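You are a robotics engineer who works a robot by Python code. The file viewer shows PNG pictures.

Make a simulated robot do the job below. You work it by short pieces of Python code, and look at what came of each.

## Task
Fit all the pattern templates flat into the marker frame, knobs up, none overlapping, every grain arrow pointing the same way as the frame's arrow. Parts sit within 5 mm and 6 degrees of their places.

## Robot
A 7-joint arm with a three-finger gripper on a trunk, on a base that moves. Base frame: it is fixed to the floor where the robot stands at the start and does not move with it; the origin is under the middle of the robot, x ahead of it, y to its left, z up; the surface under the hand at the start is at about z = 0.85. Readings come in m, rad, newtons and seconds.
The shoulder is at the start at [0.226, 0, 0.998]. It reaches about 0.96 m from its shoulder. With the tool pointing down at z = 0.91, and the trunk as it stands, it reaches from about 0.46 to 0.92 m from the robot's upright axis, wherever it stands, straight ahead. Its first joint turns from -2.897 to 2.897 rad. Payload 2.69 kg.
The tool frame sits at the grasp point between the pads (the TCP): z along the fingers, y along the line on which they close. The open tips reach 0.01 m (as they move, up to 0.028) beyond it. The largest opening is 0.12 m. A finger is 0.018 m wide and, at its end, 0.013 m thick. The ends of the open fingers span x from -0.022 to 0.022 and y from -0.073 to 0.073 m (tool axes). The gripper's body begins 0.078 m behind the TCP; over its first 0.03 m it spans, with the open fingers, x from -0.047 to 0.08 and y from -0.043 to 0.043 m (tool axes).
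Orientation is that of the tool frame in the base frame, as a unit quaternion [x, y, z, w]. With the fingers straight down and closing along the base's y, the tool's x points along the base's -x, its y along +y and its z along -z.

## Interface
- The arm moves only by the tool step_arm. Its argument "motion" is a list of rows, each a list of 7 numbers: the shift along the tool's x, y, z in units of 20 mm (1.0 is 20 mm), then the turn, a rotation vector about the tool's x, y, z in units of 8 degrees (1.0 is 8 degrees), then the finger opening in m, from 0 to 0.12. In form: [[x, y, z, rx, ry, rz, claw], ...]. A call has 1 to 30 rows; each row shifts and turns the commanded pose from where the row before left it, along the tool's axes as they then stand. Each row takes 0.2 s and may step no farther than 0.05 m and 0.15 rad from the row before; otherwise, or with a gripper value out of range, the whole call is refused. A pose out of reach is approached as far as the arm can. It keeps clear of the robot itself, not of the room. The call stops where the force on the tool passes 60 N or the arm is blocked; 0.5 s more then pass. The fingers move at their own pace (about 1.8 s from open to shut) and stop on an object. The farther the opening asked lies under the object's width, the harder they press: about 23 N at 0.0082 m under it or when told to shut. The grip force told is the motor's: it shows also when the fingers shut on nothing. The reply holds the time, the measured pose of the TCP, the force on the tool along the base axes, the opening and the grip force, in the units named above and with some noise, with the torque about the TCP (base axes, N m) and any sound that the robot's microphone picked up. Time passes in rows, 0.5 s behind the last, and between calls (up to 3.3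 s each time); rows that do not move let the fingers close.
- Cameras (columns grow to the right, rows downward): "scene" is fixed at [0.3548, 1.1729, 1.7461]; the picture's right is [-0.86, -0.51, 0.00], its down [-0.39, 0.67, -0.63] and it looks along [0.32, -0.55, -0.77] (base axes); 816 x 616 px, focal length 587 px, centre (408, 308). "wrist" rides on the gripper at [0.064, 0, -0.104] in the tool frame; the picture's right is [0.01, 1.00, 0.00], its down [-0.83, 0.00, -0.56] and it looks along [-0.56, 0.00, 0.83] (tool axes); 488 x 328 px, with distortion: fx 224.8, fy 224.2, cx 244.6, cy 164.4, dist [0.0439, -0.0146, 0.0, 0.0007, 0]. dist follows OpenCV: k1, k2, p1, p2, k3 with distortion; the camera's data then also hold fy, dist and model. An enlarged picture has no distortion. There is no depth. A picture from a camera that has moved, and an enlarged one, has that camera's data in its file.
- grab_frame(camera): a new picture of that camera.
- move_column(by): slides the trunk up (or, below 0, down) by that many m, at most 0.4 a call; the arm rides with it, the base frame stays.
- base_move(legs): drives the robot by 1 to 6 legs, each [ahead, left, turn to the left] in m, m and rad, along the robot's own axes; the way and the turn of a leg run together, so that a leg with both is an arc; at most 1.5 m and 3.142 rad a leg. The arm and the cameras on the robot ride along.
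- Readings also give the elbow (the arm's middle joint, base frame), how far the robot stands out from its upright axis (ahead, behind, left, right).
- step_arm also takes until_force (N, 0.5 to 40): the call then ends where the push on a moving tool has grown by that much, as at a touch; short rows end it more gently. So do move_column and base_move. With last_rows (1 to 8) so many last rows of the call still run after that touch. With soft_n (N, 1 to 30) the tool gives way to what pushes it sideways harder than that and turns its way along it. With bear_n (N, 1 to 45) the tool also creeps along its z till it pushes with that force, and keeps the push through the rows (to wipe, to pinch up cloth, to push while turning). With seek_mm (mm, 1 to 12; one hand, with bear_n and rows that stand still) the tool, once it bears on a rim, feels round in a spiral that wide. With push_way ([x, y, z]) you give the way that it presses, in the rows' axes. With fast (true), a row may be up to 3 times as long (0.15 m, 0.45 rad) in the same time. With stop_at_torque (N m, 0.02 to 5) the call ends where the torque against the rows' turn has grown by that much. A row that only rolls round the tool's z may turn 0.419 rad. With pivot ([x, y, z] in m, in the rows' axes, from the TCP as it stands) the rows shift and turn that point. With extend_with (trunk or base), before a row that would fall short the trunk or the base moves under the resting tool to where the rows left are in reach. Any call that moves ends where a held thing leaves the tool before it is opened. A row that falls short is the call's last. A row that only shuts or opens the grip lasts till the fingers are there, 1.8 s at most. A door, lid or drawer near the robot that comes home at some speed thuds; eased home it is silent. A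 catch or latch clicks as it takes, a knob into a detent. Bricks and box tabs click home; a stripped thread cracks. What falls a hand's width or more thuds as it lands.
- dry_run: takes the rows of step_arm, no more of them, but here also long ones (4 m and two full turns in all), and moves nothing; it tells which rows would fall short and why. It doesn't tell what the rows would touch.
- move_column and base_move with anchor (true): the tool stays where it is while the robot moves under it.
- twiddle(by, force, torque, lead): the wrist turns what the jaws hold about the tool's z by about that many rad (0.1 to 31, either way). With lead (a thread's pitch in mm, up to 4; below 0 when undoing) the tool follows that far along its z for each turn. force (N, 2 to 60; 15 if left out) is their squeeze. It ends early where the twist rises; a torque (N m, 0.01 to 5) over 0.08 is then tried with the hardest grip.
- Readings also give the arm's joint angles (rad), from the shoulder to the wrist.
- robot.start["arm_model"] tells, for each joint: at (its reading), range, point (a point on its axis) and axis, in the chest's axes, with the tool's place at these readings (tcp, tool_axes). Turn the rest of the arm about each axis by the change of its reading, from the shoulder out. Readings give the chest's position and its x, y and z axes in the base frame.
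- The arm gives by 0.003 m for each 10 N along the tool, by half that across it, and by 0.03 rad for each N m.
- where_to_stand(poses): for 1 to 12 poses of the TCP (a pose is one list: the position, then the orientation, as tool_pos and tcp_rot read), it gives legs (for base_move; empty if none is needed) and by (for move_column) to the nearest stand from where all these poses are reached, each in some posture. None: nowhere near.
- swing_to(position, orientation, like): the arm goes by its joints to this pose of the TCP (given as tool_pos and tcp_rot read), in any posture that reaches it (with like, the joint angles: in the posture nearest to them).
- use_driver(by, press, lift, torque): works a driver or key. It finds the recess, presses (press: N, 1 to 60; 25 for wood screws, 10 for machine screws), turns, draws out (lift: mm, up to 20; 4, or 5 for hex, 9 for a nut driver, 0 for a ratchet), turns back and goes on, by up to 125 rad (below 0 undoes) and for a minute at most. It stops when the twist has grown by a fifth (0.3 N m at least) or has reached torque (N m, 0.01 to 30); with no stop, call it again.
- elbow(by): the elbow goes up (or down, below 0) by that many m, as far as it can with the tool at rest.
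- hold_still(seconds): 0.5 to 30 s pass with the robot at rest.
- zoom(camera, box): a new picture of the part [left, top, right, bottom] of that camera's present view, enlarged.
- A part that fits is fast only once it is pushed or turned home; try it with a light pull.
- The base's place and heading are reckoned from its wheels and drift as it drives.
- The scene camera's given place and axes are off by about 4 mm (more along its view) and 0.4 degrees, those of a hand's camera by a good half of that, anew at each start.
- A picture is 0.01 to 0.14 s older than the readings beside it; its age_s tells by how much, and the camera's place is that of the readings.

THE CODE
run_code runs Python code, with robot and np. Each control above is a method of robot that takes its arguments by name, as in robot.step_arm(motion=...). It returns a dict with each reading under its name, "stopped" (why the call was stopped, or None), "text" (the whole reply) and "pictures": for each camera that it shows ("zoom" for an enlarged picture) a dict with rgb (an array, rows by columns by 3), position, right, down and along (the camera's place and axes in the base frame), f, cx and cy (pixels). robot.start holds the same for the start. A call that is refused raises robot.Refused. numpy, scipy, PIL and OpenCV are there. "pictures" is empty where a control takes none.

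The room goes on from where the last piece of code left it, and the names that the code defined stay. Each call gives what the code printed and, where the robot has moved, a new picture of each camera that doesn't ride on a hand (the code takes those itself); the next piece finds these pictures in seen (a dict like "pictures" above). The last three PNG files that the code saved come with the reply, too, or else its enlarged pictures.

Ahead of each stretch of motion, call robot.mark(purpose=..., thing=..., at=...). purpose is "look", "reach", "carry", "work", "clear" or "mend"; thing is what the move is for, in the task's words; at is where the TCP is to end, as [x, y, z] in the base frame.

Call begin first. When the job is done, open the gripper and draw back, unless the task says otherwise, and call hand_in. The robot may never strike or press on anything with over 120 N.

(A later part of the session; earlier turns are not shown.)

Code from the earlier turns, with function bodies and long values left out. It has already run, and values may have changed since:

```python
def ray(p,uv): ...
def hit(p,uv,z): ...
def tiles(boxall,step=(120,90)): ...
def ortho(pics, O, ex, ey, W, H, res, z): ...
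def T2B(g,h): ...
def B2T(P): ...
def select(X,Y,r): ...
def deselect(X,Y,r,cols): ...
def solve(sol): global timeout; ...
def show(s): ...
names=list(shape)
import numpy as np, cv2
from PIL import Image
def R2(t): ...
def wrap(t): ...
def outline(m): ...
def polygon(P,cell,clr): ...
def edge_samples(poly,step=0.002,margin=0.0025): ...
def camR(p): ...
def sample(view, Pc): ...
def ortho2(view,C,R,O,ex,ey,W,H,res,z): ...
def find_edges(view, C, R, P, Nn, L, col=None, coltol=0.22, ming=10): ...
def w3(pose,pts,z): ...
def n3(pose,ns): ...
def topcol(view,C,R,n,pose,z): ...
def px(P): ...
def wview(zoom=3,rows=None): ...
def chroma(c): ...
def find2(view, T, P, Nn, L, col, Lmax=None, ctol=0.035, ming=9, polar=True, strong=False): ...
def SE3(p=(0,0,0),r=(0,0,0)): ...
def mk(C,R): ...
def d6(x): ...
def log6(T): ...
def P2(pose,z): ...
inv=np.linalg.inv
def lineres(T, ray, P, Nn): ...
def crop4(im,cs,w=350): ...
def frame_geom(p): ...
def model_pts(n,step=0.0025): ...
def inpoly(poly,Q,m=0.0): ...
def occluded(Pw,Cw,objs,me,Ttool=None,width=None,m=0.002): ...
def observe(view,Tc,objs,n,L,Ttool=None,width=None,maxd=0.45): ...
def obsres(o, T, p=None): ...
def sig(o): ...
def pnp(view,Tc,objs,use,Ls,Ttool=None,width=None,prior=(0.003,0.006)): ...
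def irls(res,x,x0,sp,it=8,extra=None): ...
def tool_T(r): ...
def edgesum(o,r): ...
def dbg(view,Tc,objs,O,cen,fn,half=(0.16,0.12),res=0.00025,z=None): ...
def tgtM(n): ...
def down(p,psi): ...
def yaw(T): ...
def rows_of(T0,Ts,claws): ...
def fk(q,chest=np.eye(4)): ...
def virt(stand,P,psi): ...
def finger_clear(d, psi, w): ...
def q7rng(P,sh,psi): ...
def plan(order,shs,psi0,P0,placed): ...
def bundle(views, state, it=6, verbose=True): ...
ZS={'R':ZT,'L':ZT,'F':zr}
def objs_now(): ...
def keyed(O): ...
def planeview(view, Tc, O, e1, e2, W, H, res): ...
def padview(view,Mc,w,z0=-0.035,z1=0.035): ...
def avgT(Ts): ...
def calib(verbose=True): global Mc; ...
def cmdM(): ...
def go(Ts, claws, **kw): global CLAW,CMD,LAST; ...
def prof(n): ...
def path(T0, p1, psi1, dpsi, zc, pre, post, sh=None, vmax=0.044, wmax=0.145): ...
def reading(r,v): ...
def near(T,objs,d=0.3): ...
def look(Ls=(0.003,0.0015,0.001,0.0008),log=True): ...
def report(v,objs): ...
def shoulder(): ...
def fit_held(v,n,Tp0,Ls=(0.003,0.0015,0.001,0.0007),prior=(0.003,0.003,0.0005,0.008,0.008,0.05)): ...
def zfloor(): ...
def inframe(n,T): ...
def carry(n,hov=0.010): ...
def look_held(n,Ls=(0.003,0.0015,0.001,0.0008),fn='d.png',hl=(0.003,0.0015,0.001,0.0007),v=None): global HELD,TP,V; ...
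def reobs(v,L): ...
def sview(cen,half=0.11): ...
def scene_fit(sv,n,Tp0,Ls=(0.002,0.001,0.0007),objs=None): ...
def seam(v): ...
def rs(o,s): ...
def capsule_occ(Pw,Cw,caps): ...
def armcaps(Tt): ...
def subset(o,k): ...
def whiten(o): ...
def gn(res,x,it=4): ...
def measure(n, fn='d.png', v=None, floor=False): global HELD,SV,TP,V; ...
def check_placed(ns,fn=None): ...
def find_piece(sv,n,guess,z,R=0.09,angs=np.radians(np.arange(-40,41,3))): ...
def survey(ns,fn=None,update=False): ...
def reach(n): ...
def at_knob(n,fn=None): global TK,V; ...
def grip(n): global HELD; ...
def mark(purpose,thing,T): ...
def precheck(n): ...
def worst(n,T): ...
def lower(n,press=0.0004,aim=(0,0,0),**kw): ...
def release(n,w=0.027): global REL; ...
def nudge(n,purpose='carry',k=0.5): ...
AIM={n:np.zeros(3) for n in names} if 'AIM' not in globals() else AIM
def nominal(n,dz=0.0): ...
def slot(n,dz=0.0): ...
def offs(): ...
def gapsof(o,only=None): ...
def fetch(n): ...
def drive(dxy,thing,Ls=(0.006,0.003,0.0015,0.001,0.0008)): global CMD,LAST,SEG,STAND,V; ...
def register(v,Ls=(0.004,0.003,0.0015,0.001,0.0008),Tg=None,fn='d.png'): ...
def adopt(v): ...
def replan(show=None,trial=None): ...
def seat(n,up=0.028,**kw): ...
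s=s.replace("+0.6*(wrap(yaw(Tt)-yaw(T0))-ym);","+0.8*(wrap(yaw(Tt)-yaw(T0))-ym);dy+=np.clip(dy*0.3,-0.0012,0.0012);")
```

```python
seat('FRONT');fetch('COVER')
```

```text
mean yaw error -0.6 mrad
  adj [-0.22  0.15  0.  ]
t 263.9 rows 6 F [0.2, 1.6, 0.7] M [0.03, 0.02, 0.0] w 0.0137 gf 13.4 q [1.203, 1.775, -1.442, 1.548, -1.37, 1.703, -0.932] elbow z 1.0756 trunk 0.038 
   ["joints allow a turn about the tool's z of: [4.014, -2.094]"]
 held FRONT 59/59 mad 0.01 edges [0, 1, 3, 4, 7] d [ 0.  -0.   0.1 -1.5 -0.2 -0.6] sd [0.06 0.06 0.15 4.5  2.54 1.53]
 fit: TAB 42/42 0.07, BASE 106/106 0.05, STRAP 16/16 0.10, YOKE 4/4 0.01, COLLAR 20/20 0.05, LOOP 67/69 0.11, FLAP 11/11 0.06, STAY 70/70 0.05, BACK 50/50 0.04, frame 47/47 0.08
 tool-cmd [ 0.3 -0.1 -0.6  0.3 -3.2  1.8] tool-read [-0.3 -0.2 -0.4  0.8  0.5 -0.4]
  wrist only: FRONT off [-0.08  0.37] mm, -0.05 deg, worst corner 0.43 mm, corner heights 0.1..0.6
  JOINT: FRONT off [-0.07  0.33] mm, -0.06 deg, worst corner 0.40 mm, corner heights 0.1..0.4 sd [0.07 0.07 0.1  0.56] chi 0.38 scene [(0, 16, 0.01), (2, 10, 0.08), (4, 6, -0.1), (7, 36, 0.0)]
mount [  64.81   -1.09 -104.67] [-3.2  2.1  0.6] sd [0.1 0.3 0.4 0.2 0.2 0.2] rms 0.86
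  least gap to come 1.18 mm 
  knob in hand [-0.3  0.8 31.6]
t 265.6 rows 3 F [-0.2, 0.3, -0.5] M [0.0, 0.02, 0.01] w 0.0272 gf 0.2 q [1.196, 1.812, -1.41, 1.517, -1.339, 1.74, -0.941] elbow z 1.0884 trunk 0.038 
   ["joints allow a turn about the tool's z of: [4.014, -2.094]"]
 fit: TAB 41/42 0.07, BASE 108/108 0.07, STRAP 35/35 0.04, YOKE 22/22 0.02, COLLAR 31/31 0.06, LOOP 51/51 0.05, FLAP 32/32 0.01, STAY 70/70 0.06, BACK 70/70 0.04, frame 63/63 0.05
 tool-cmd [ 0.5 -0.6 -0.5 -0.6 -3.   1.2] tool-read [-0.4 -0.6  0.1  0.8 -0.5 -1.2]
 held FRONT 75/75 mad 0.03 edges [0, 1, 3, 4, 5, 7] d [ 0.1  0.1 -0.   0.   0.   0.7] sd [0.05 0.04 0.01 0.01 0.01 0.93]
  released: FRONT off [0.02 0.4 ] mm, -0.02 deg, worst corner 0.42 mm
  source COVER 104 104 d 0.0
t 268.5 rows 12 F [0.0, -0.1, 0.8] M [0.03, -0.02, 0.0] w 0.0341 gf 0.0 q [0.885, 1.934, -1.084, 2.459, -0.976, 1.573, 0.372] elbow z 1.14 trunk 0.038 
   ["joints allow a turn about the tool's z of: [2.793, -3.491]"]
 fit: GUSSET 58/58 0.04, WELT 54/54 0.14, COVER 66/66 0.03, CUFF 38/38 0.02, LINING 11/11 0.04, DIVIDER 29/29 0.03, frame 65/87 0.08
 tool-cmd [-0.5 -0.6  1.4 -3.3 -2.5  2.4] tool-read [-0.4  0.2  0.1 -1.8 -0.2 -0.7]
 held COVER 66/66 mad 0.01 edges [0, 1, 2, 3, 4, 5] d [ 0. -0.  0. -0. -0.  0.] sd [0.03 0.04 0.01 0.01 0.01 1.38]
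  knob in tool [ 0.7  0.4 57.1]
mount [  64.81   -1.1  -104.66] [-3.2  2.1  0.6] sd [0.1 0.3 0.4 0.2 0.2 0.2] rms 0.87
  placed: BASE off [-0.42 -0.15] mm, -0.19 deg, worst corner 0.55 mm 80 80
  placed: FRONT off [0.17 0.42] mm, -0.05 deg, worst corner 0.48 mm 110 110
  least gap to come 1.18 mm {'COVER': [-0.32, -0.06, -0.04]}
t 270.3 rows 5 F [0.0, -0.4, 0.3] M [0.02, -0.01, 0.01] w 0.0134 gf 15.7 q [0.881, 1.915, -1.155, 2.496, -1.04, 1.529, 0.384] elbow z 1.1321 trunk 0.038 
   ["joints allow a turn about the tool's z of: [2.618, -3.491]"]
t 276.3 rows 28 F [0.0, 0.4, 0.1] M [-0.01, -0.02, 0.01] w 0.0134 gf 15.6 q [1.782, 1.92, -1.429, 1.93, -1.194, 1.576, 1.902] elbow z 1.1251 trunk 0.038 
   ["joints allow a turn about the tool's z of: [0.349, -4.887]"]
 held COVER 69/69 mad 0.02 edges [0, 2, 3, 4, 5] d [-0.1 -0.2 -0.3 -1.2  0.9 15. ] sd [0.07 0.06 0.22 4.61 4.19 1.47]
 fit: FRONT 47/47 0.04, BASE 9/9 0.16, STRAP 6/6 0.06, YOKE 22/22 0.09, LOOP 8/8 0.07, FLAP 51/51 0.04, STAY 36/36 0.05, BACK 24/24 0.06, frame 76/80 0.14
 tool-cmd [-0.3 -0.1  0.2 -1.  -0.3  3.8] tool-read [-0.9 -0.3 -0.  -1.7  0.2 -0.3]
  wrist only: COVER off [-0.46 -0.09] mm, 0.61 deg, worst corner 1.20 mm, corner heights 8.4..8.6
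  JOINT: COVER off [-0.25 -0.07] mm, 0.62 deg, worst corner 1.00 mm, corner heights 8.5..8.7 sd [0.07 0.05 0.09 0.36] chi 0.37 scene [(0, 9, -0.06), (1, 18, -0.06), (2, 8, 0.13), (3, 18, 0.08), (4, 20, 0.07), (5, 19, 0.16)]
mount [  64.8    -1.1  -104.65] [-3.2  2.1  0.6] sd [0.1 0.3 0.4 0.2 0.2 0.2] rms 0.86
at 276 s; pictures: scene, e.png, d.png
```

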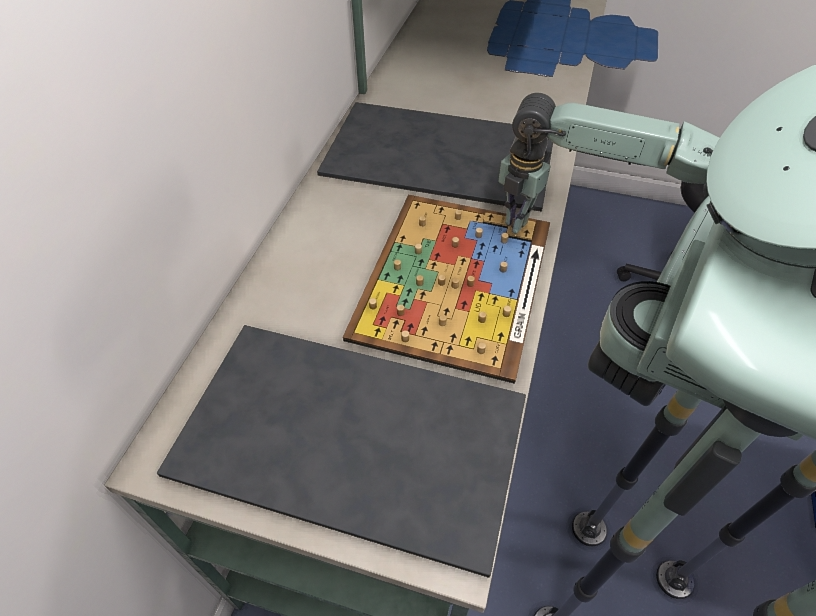

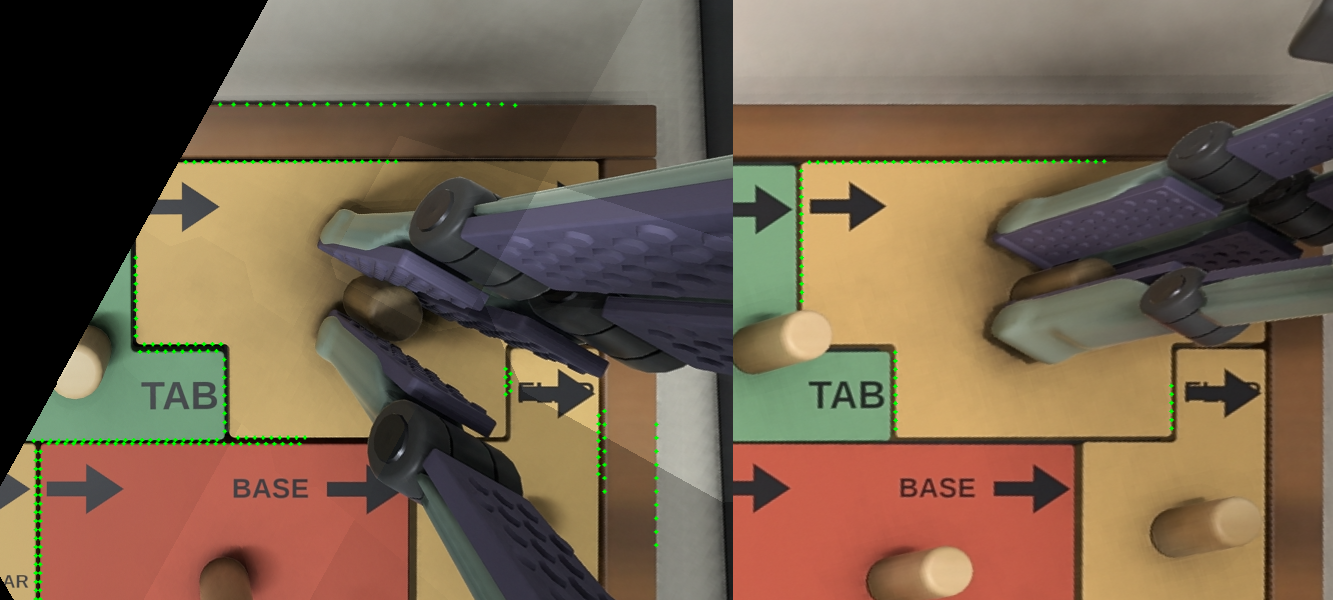

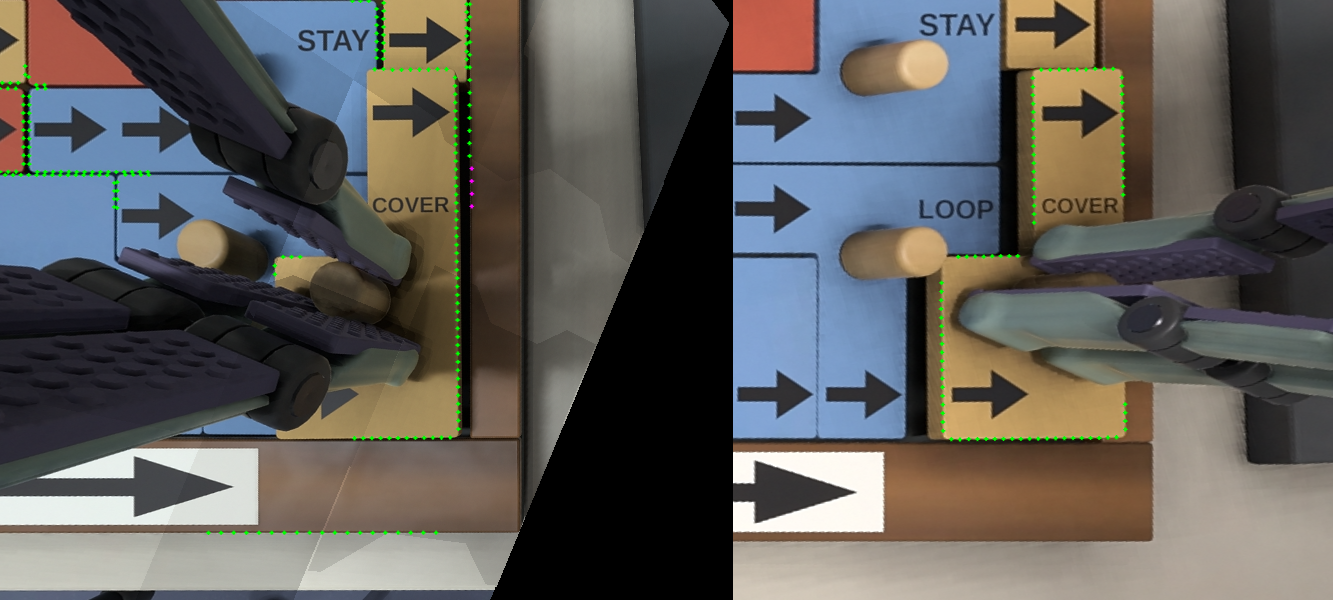

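```python
seat('COVER')
T0_=cmdM()
Ts=[SE3([0,0,z])@T0_ for z in (0.012,0.036,0.068,0.10,0.126,0.14)]
print(robot.dry_run(motion=rows_of(T0_,Ts,0.12))['text'])
```

```text
mean yaw error -0.7 mrad
  adj [0.19 0.09 0.  ]
t 277.9 rows 6 F [0.8, 0.0, 1.7] M [0.01, -0.01, 0.01] w 0.0134 gf 15.3 q [1.78, 1.913, -1.445, 1.937, -1.208, 1.562, 1.915] elbow z 1.1205 trunk 0.038 
   ["joints allow a turn about the tool's z of: [0.349, -4.887]"]
 held COVER 68/68 mad 0.02 edges [0, 2, 3, 4, 5] d [-0.1  0.1 -0.  -0.1 -1.4  0.3] sd [0.06 0.06 0.19 4.08 4.13 1.34]
 fit: FRONT 39/39 0.05, BASE 6/6 0.06, YOKE 11/11 0.07, LOOP 15/15 0.09, FLAP 70/70 0.03, STAY 40/40 0.03, BACK 20/20 0.09, frame 89/89 0.11
 tool-cmd [-0.4 -0.1 -0.6  0.3 -0.1 -1.6] tool-read [ 0.8  0.4  0.4 -1.1 -0.2 -0.1]
  wrist only: COVER off [-0.29  0.36] mm, 0.09 deg, worst corner 0.40 mm, corner heights -0.1..-0.0
  JOINT: COVER off [-0.13  0.36] mm, 0.12 deg, worst corner 0.42 mm, corner heights -0.1..0.0 sd [0.07 0.05 0.08 0.33] chi 0.32 scene [(0, 9, 0.02), (1, 18, -0.05), (2, 4, 0.02), (3, 17, 0.03), (4, 20, 0.03), (5, 19, 0.05)]
mount [  64.81   -1.1  -104.66] [-3.2  2.1  0.6] sd [0.1 0.3 0.4 0.2 0.2 0.2] rms 0.86
  knob in hand [ 0.   0.9 31.7]
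t 279.4 rows 3 F [1.2, 0.0, -0.4] M [-0.02, 0.0, 0.01] w 0.0266 gf 0.1 q [1.782, 1.944, -1.401, 1.908, -1.164, 1.599, 1.899] elbow z 1.1348 trunk 0.038 
   ["joints allow a turn about the tool's z of: [0.175, -4.887]"]
 fit: FRONT 61/61 0.04, BASE 14/14 0.04, STRAP 29/29 0.05, YOKE 49/49 0.10, COLLAR 4/4 0.07, LOOP 35/35 0.07, FLAP 41/41 0.03, STAY 41/41 0.07, BACK 36/43 0.05, frame 105/105 0.06
 tool-cmd [-0.4 -0.   0.1  2.2  1.6 -1.1] tool-read [-0.3  0.8 -0.4  1.   0.7 -0.6]
 held COVER 57/57 mad 0.02 edges [0, 1, 2, 3, 4, 5] d [-0.1  0.  -0.  -0.  -0.  -1.4] sd [0.04 0.04 0.01 0.01 0.01 1.59]
  released: COVER off [-0.24  0.39] mm, 0.04 deg, worst corner 0.40 mm
every row is in reach
at 279 s; pictures: scene, e.png
```

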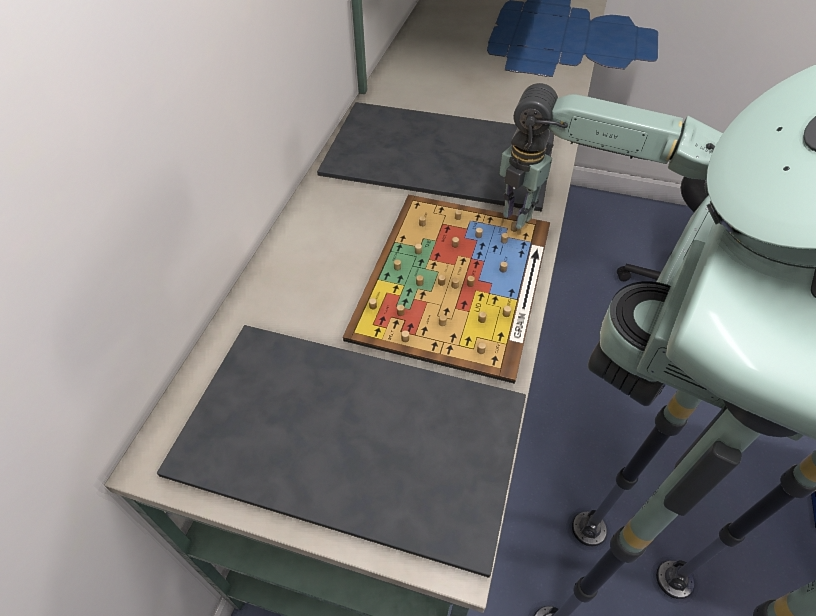

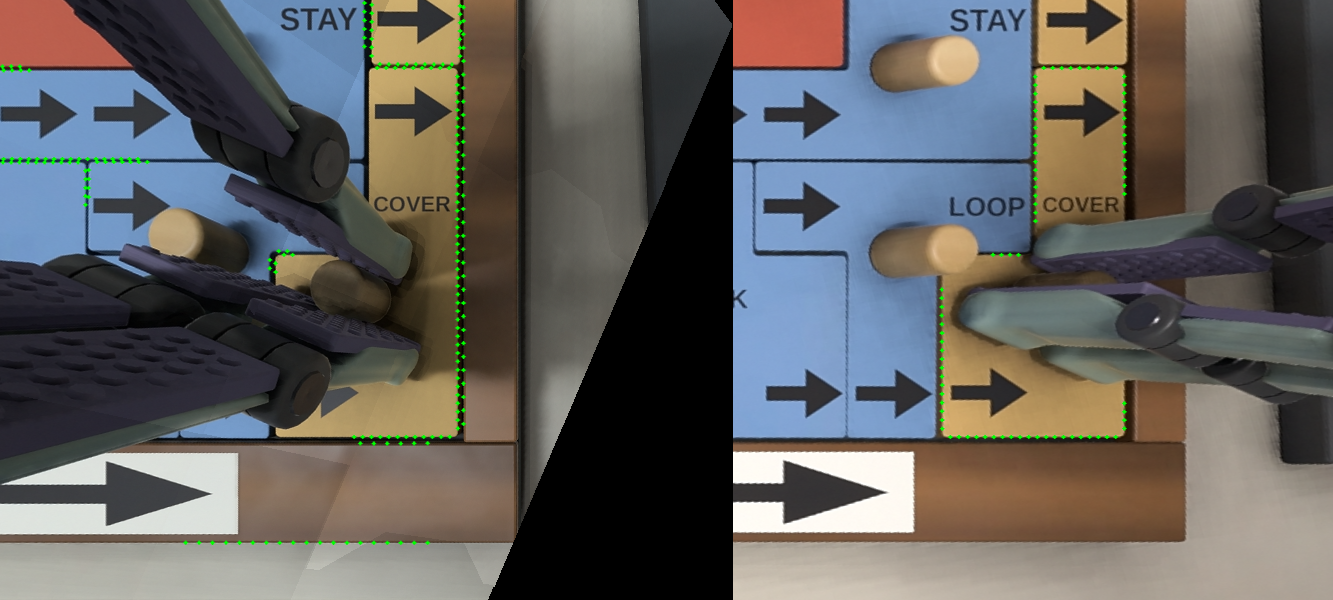

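```python
mark('clear','pattern templates in the marker frame',Ts[-1]);r=go(Ts,[0.04,0.07,0.10,0.12,0.12,0.12])
for n in names: AIM[n]=np.zeros(3)
sv=check_placed(names)
ob=objs_now();print('smallest gap %.2f mm'%(gapsof(offs()).min()*1e3))
o=observe(sv,sv['T'],ob,'frame',0.001);print('frame',edgesum(o,obsres(o,inv(ob['frame'])@sv['T'])))
_=dbg(sv,sv['T'],ob,[],ob['frame'][:2,3],'final.png',half=(0.23,0.185),res=0.00033,z=ZS['P'])
Image.fromarray(robot.zoom(camera='scene',box=[330,180,570,390])['pictures']['zoom']['rgb']).save('z.png')
Image.fromarray(robot.grab_frame(camera='wrist')['pictures']['wrist']['rgb']).resize((976,656),Image.LANCZOS).save('w.png')
```

```text
t 281.0 rows 6 F [0.0, 0.0, -0.2] M [0.02, -0.01, 0.02] w 0.1199 gf 0.0 q [1.682, 1.955, -1.107, 1.662, -1.11, 1.953, 1.902] elbow z 1.1461 trunk 0.038 
   ["joints allow a turn about the tool's z of: [0.0, -4.887]"]
  placed: TAB off [ 0.06 -0.98] mm, 0.27 deg, worst corner 1.17 mm 80 80
  placed: GUSSET off [ 0.02 -0.47] mm, -0.64 deg, worst corner 0.93 mm 115 115
  placed: WELT off [-0.58  0.73] mm, -0.23 deg, worst corner 0.86 mm 96 96
  placed: BINDING off [-0.52 -0.71] mm, 0.03 deg, worst corner 0.75 mm 75 75
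  placed: FRONT off [0.27 0.27] mm, 0.18 deg, worst corner 0.49 mm 110 110
  placed: BASE off [-0.73 -0.56] mm, -0.10 deg, worst corner 0.80 mm 103 103
  placed: STRAP off [-0.31 -0.14] mm, 0.21 deg, worst corner 0.44 mm 76 76
  placed: YOKE off [-0.9  -0.57] mm, 0.26 deg, worst corner 0.96 mm 82 92
  placed: COVER off [-0.48  0.31] mm, 0.02 deg, worst corner 0.51 mm 110 110
  placed: COLLAR off [-0.57 -0.48] mm, 0.03 deg, worst corner 0.59 mm 99 99
  placed: LID off [ 0.22 -0.15] mm, -0.14 deg, worst corner 0.32 mm 92 92
  placed: LOOP off [-0.67 -0.02] mm, -0.40 deg, worst corner 1.05 mm 77 98
  placed: FLAP off [0.45 0.08] mm, -0.19 deg, worst corner 0.64 mm 96 96
  placed: STAY off [-0.45 -0.38] mm, -0.08 deg, worst corner 0.48 mm 80 80
  placed: PATCH off [-0.27 -0.96] mm, -0.04 deg, worst corner 0.99 mm 72 72
  placed: FACING off [ 0.07 -0.14] mm, -0.25 deg, worst corner 0.44 mm 160 160
  placed: CUFF off [-0.26  0.03] mm, 0.13 deg, worst corner 0.42 mm 123 123
  placed: BACK off [0.17 0.12] mm, -0.05 deg, worst corner 0.21 mm 152 166
  placed: LINING off [-0.2 -0.2] mm, -0.16 deg, worst corner 0.31 mm 123 123
  placed: DIVIDER off [-0.4  0. ] mm, -0.27 deg, worst corner 0.60 mm 94 94
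smallest gap 0.22 mm
frame [(0, 37, -0.3), (1, 66, -0.06), (2, 93, -0.09), (3, 95, -0.03), (4, 68, 0.0), (5, 68, -0.02), (6, 95, 0.03), (7, 95, 0.02)]
at 281 s; pictures: scene, final.png, z.png, w.png
```

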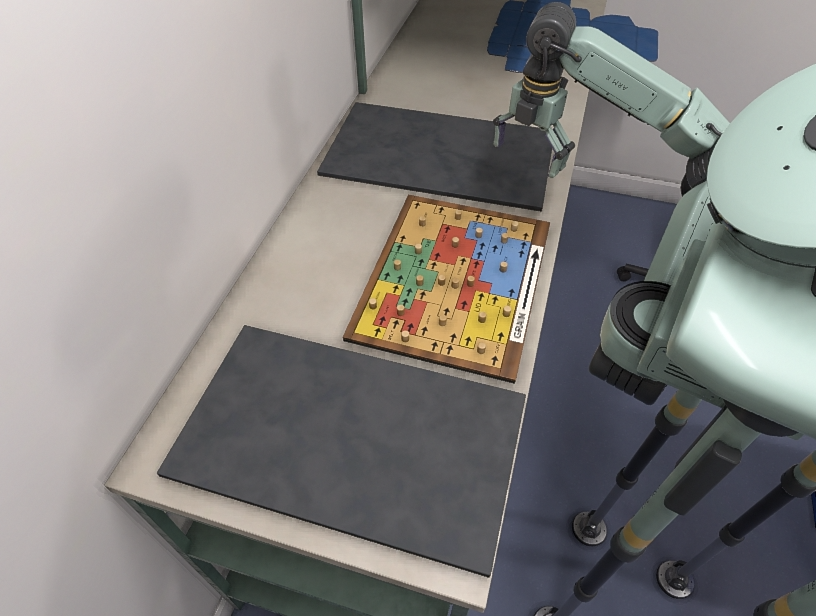

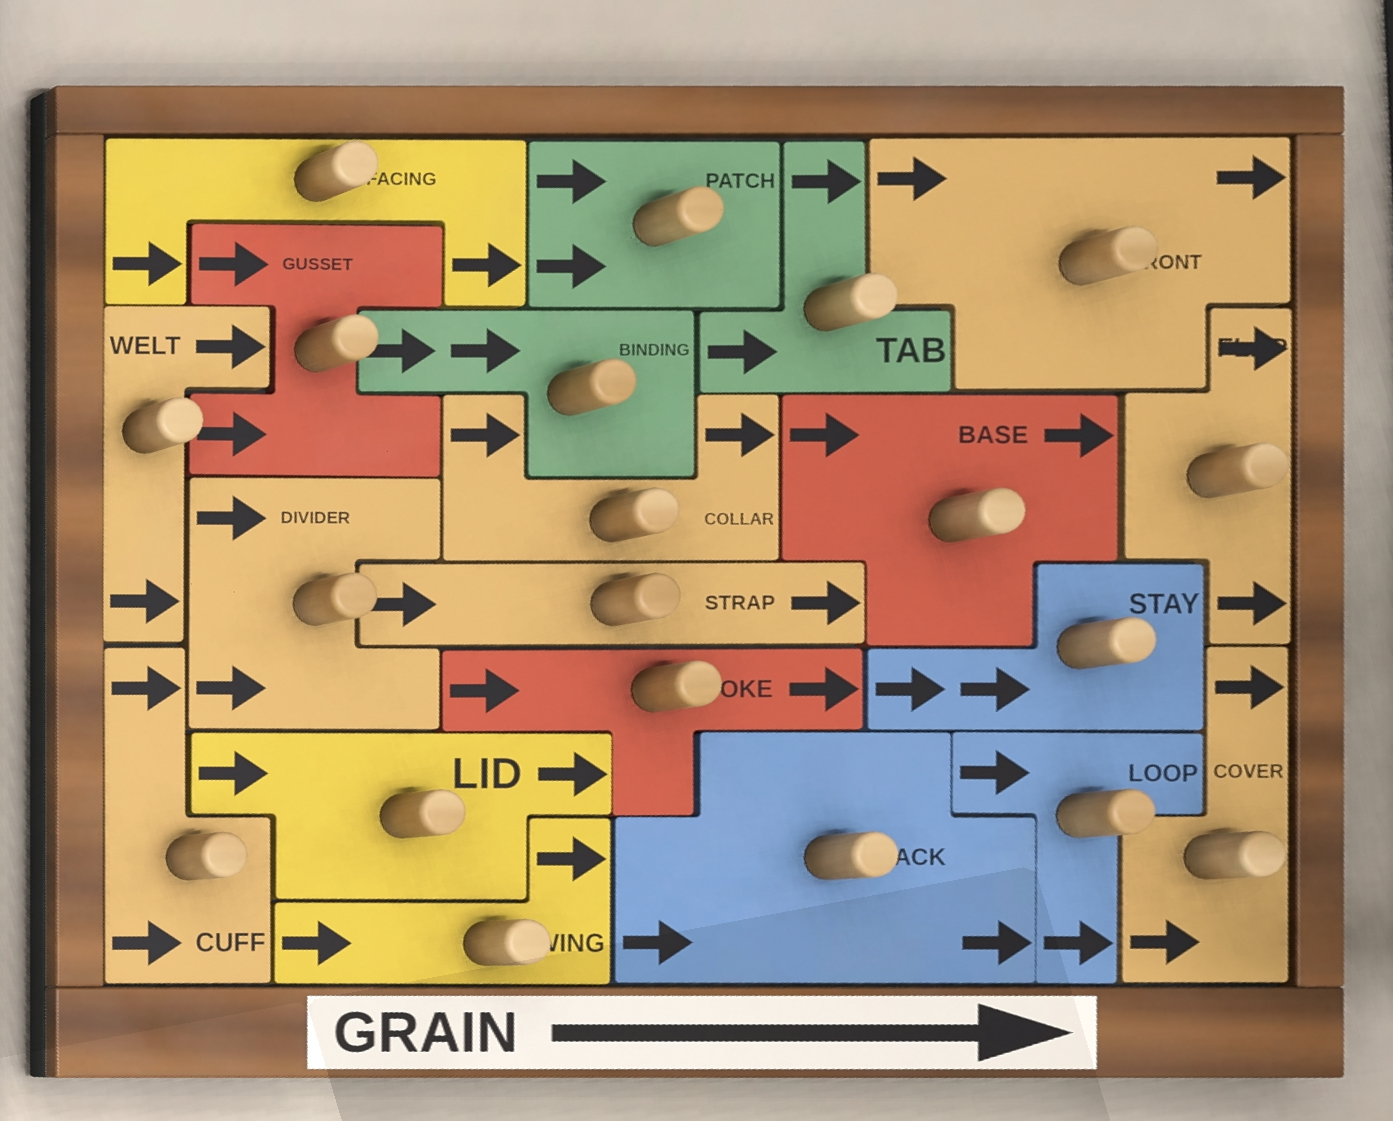

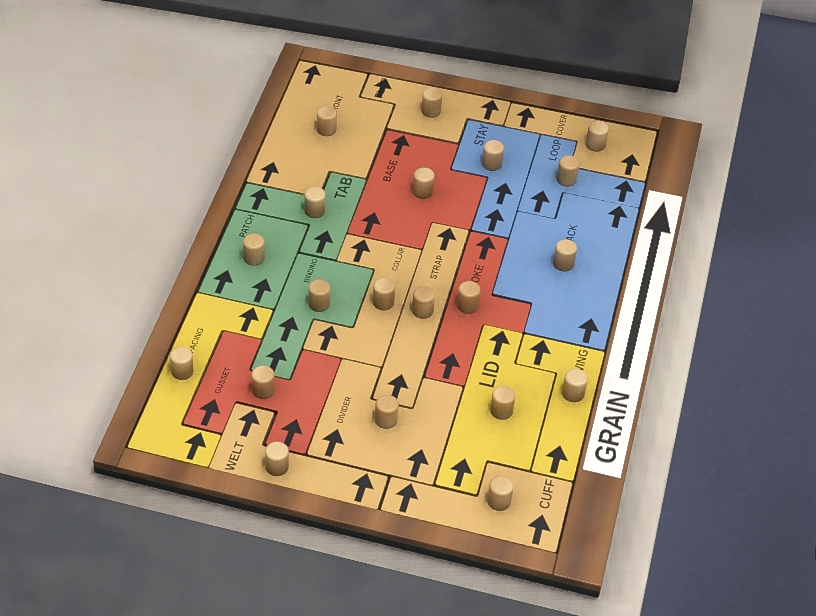

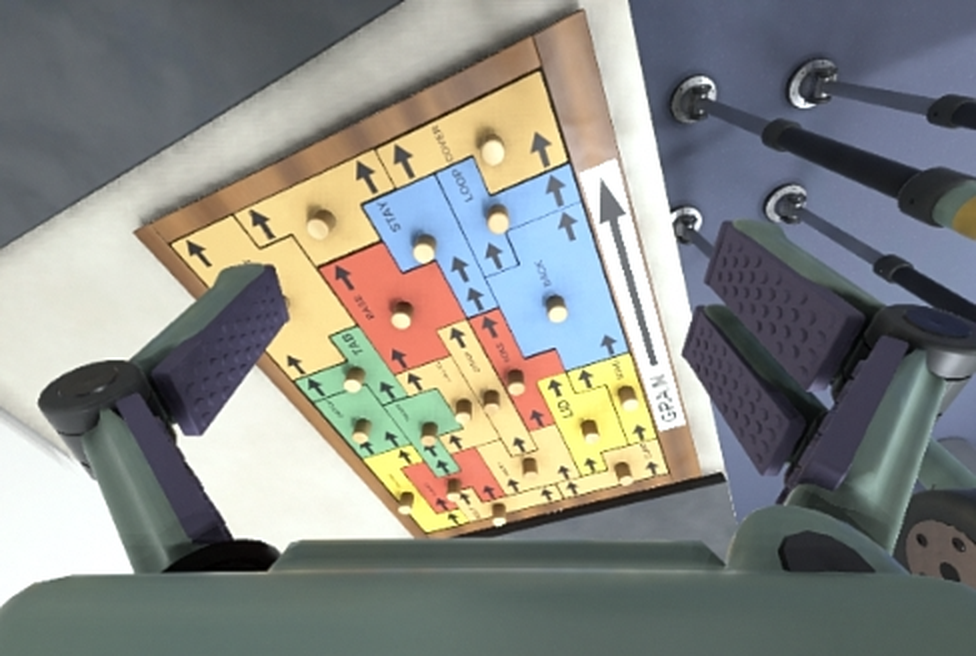

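Request:
hand_in()

```text
Handed in.
```

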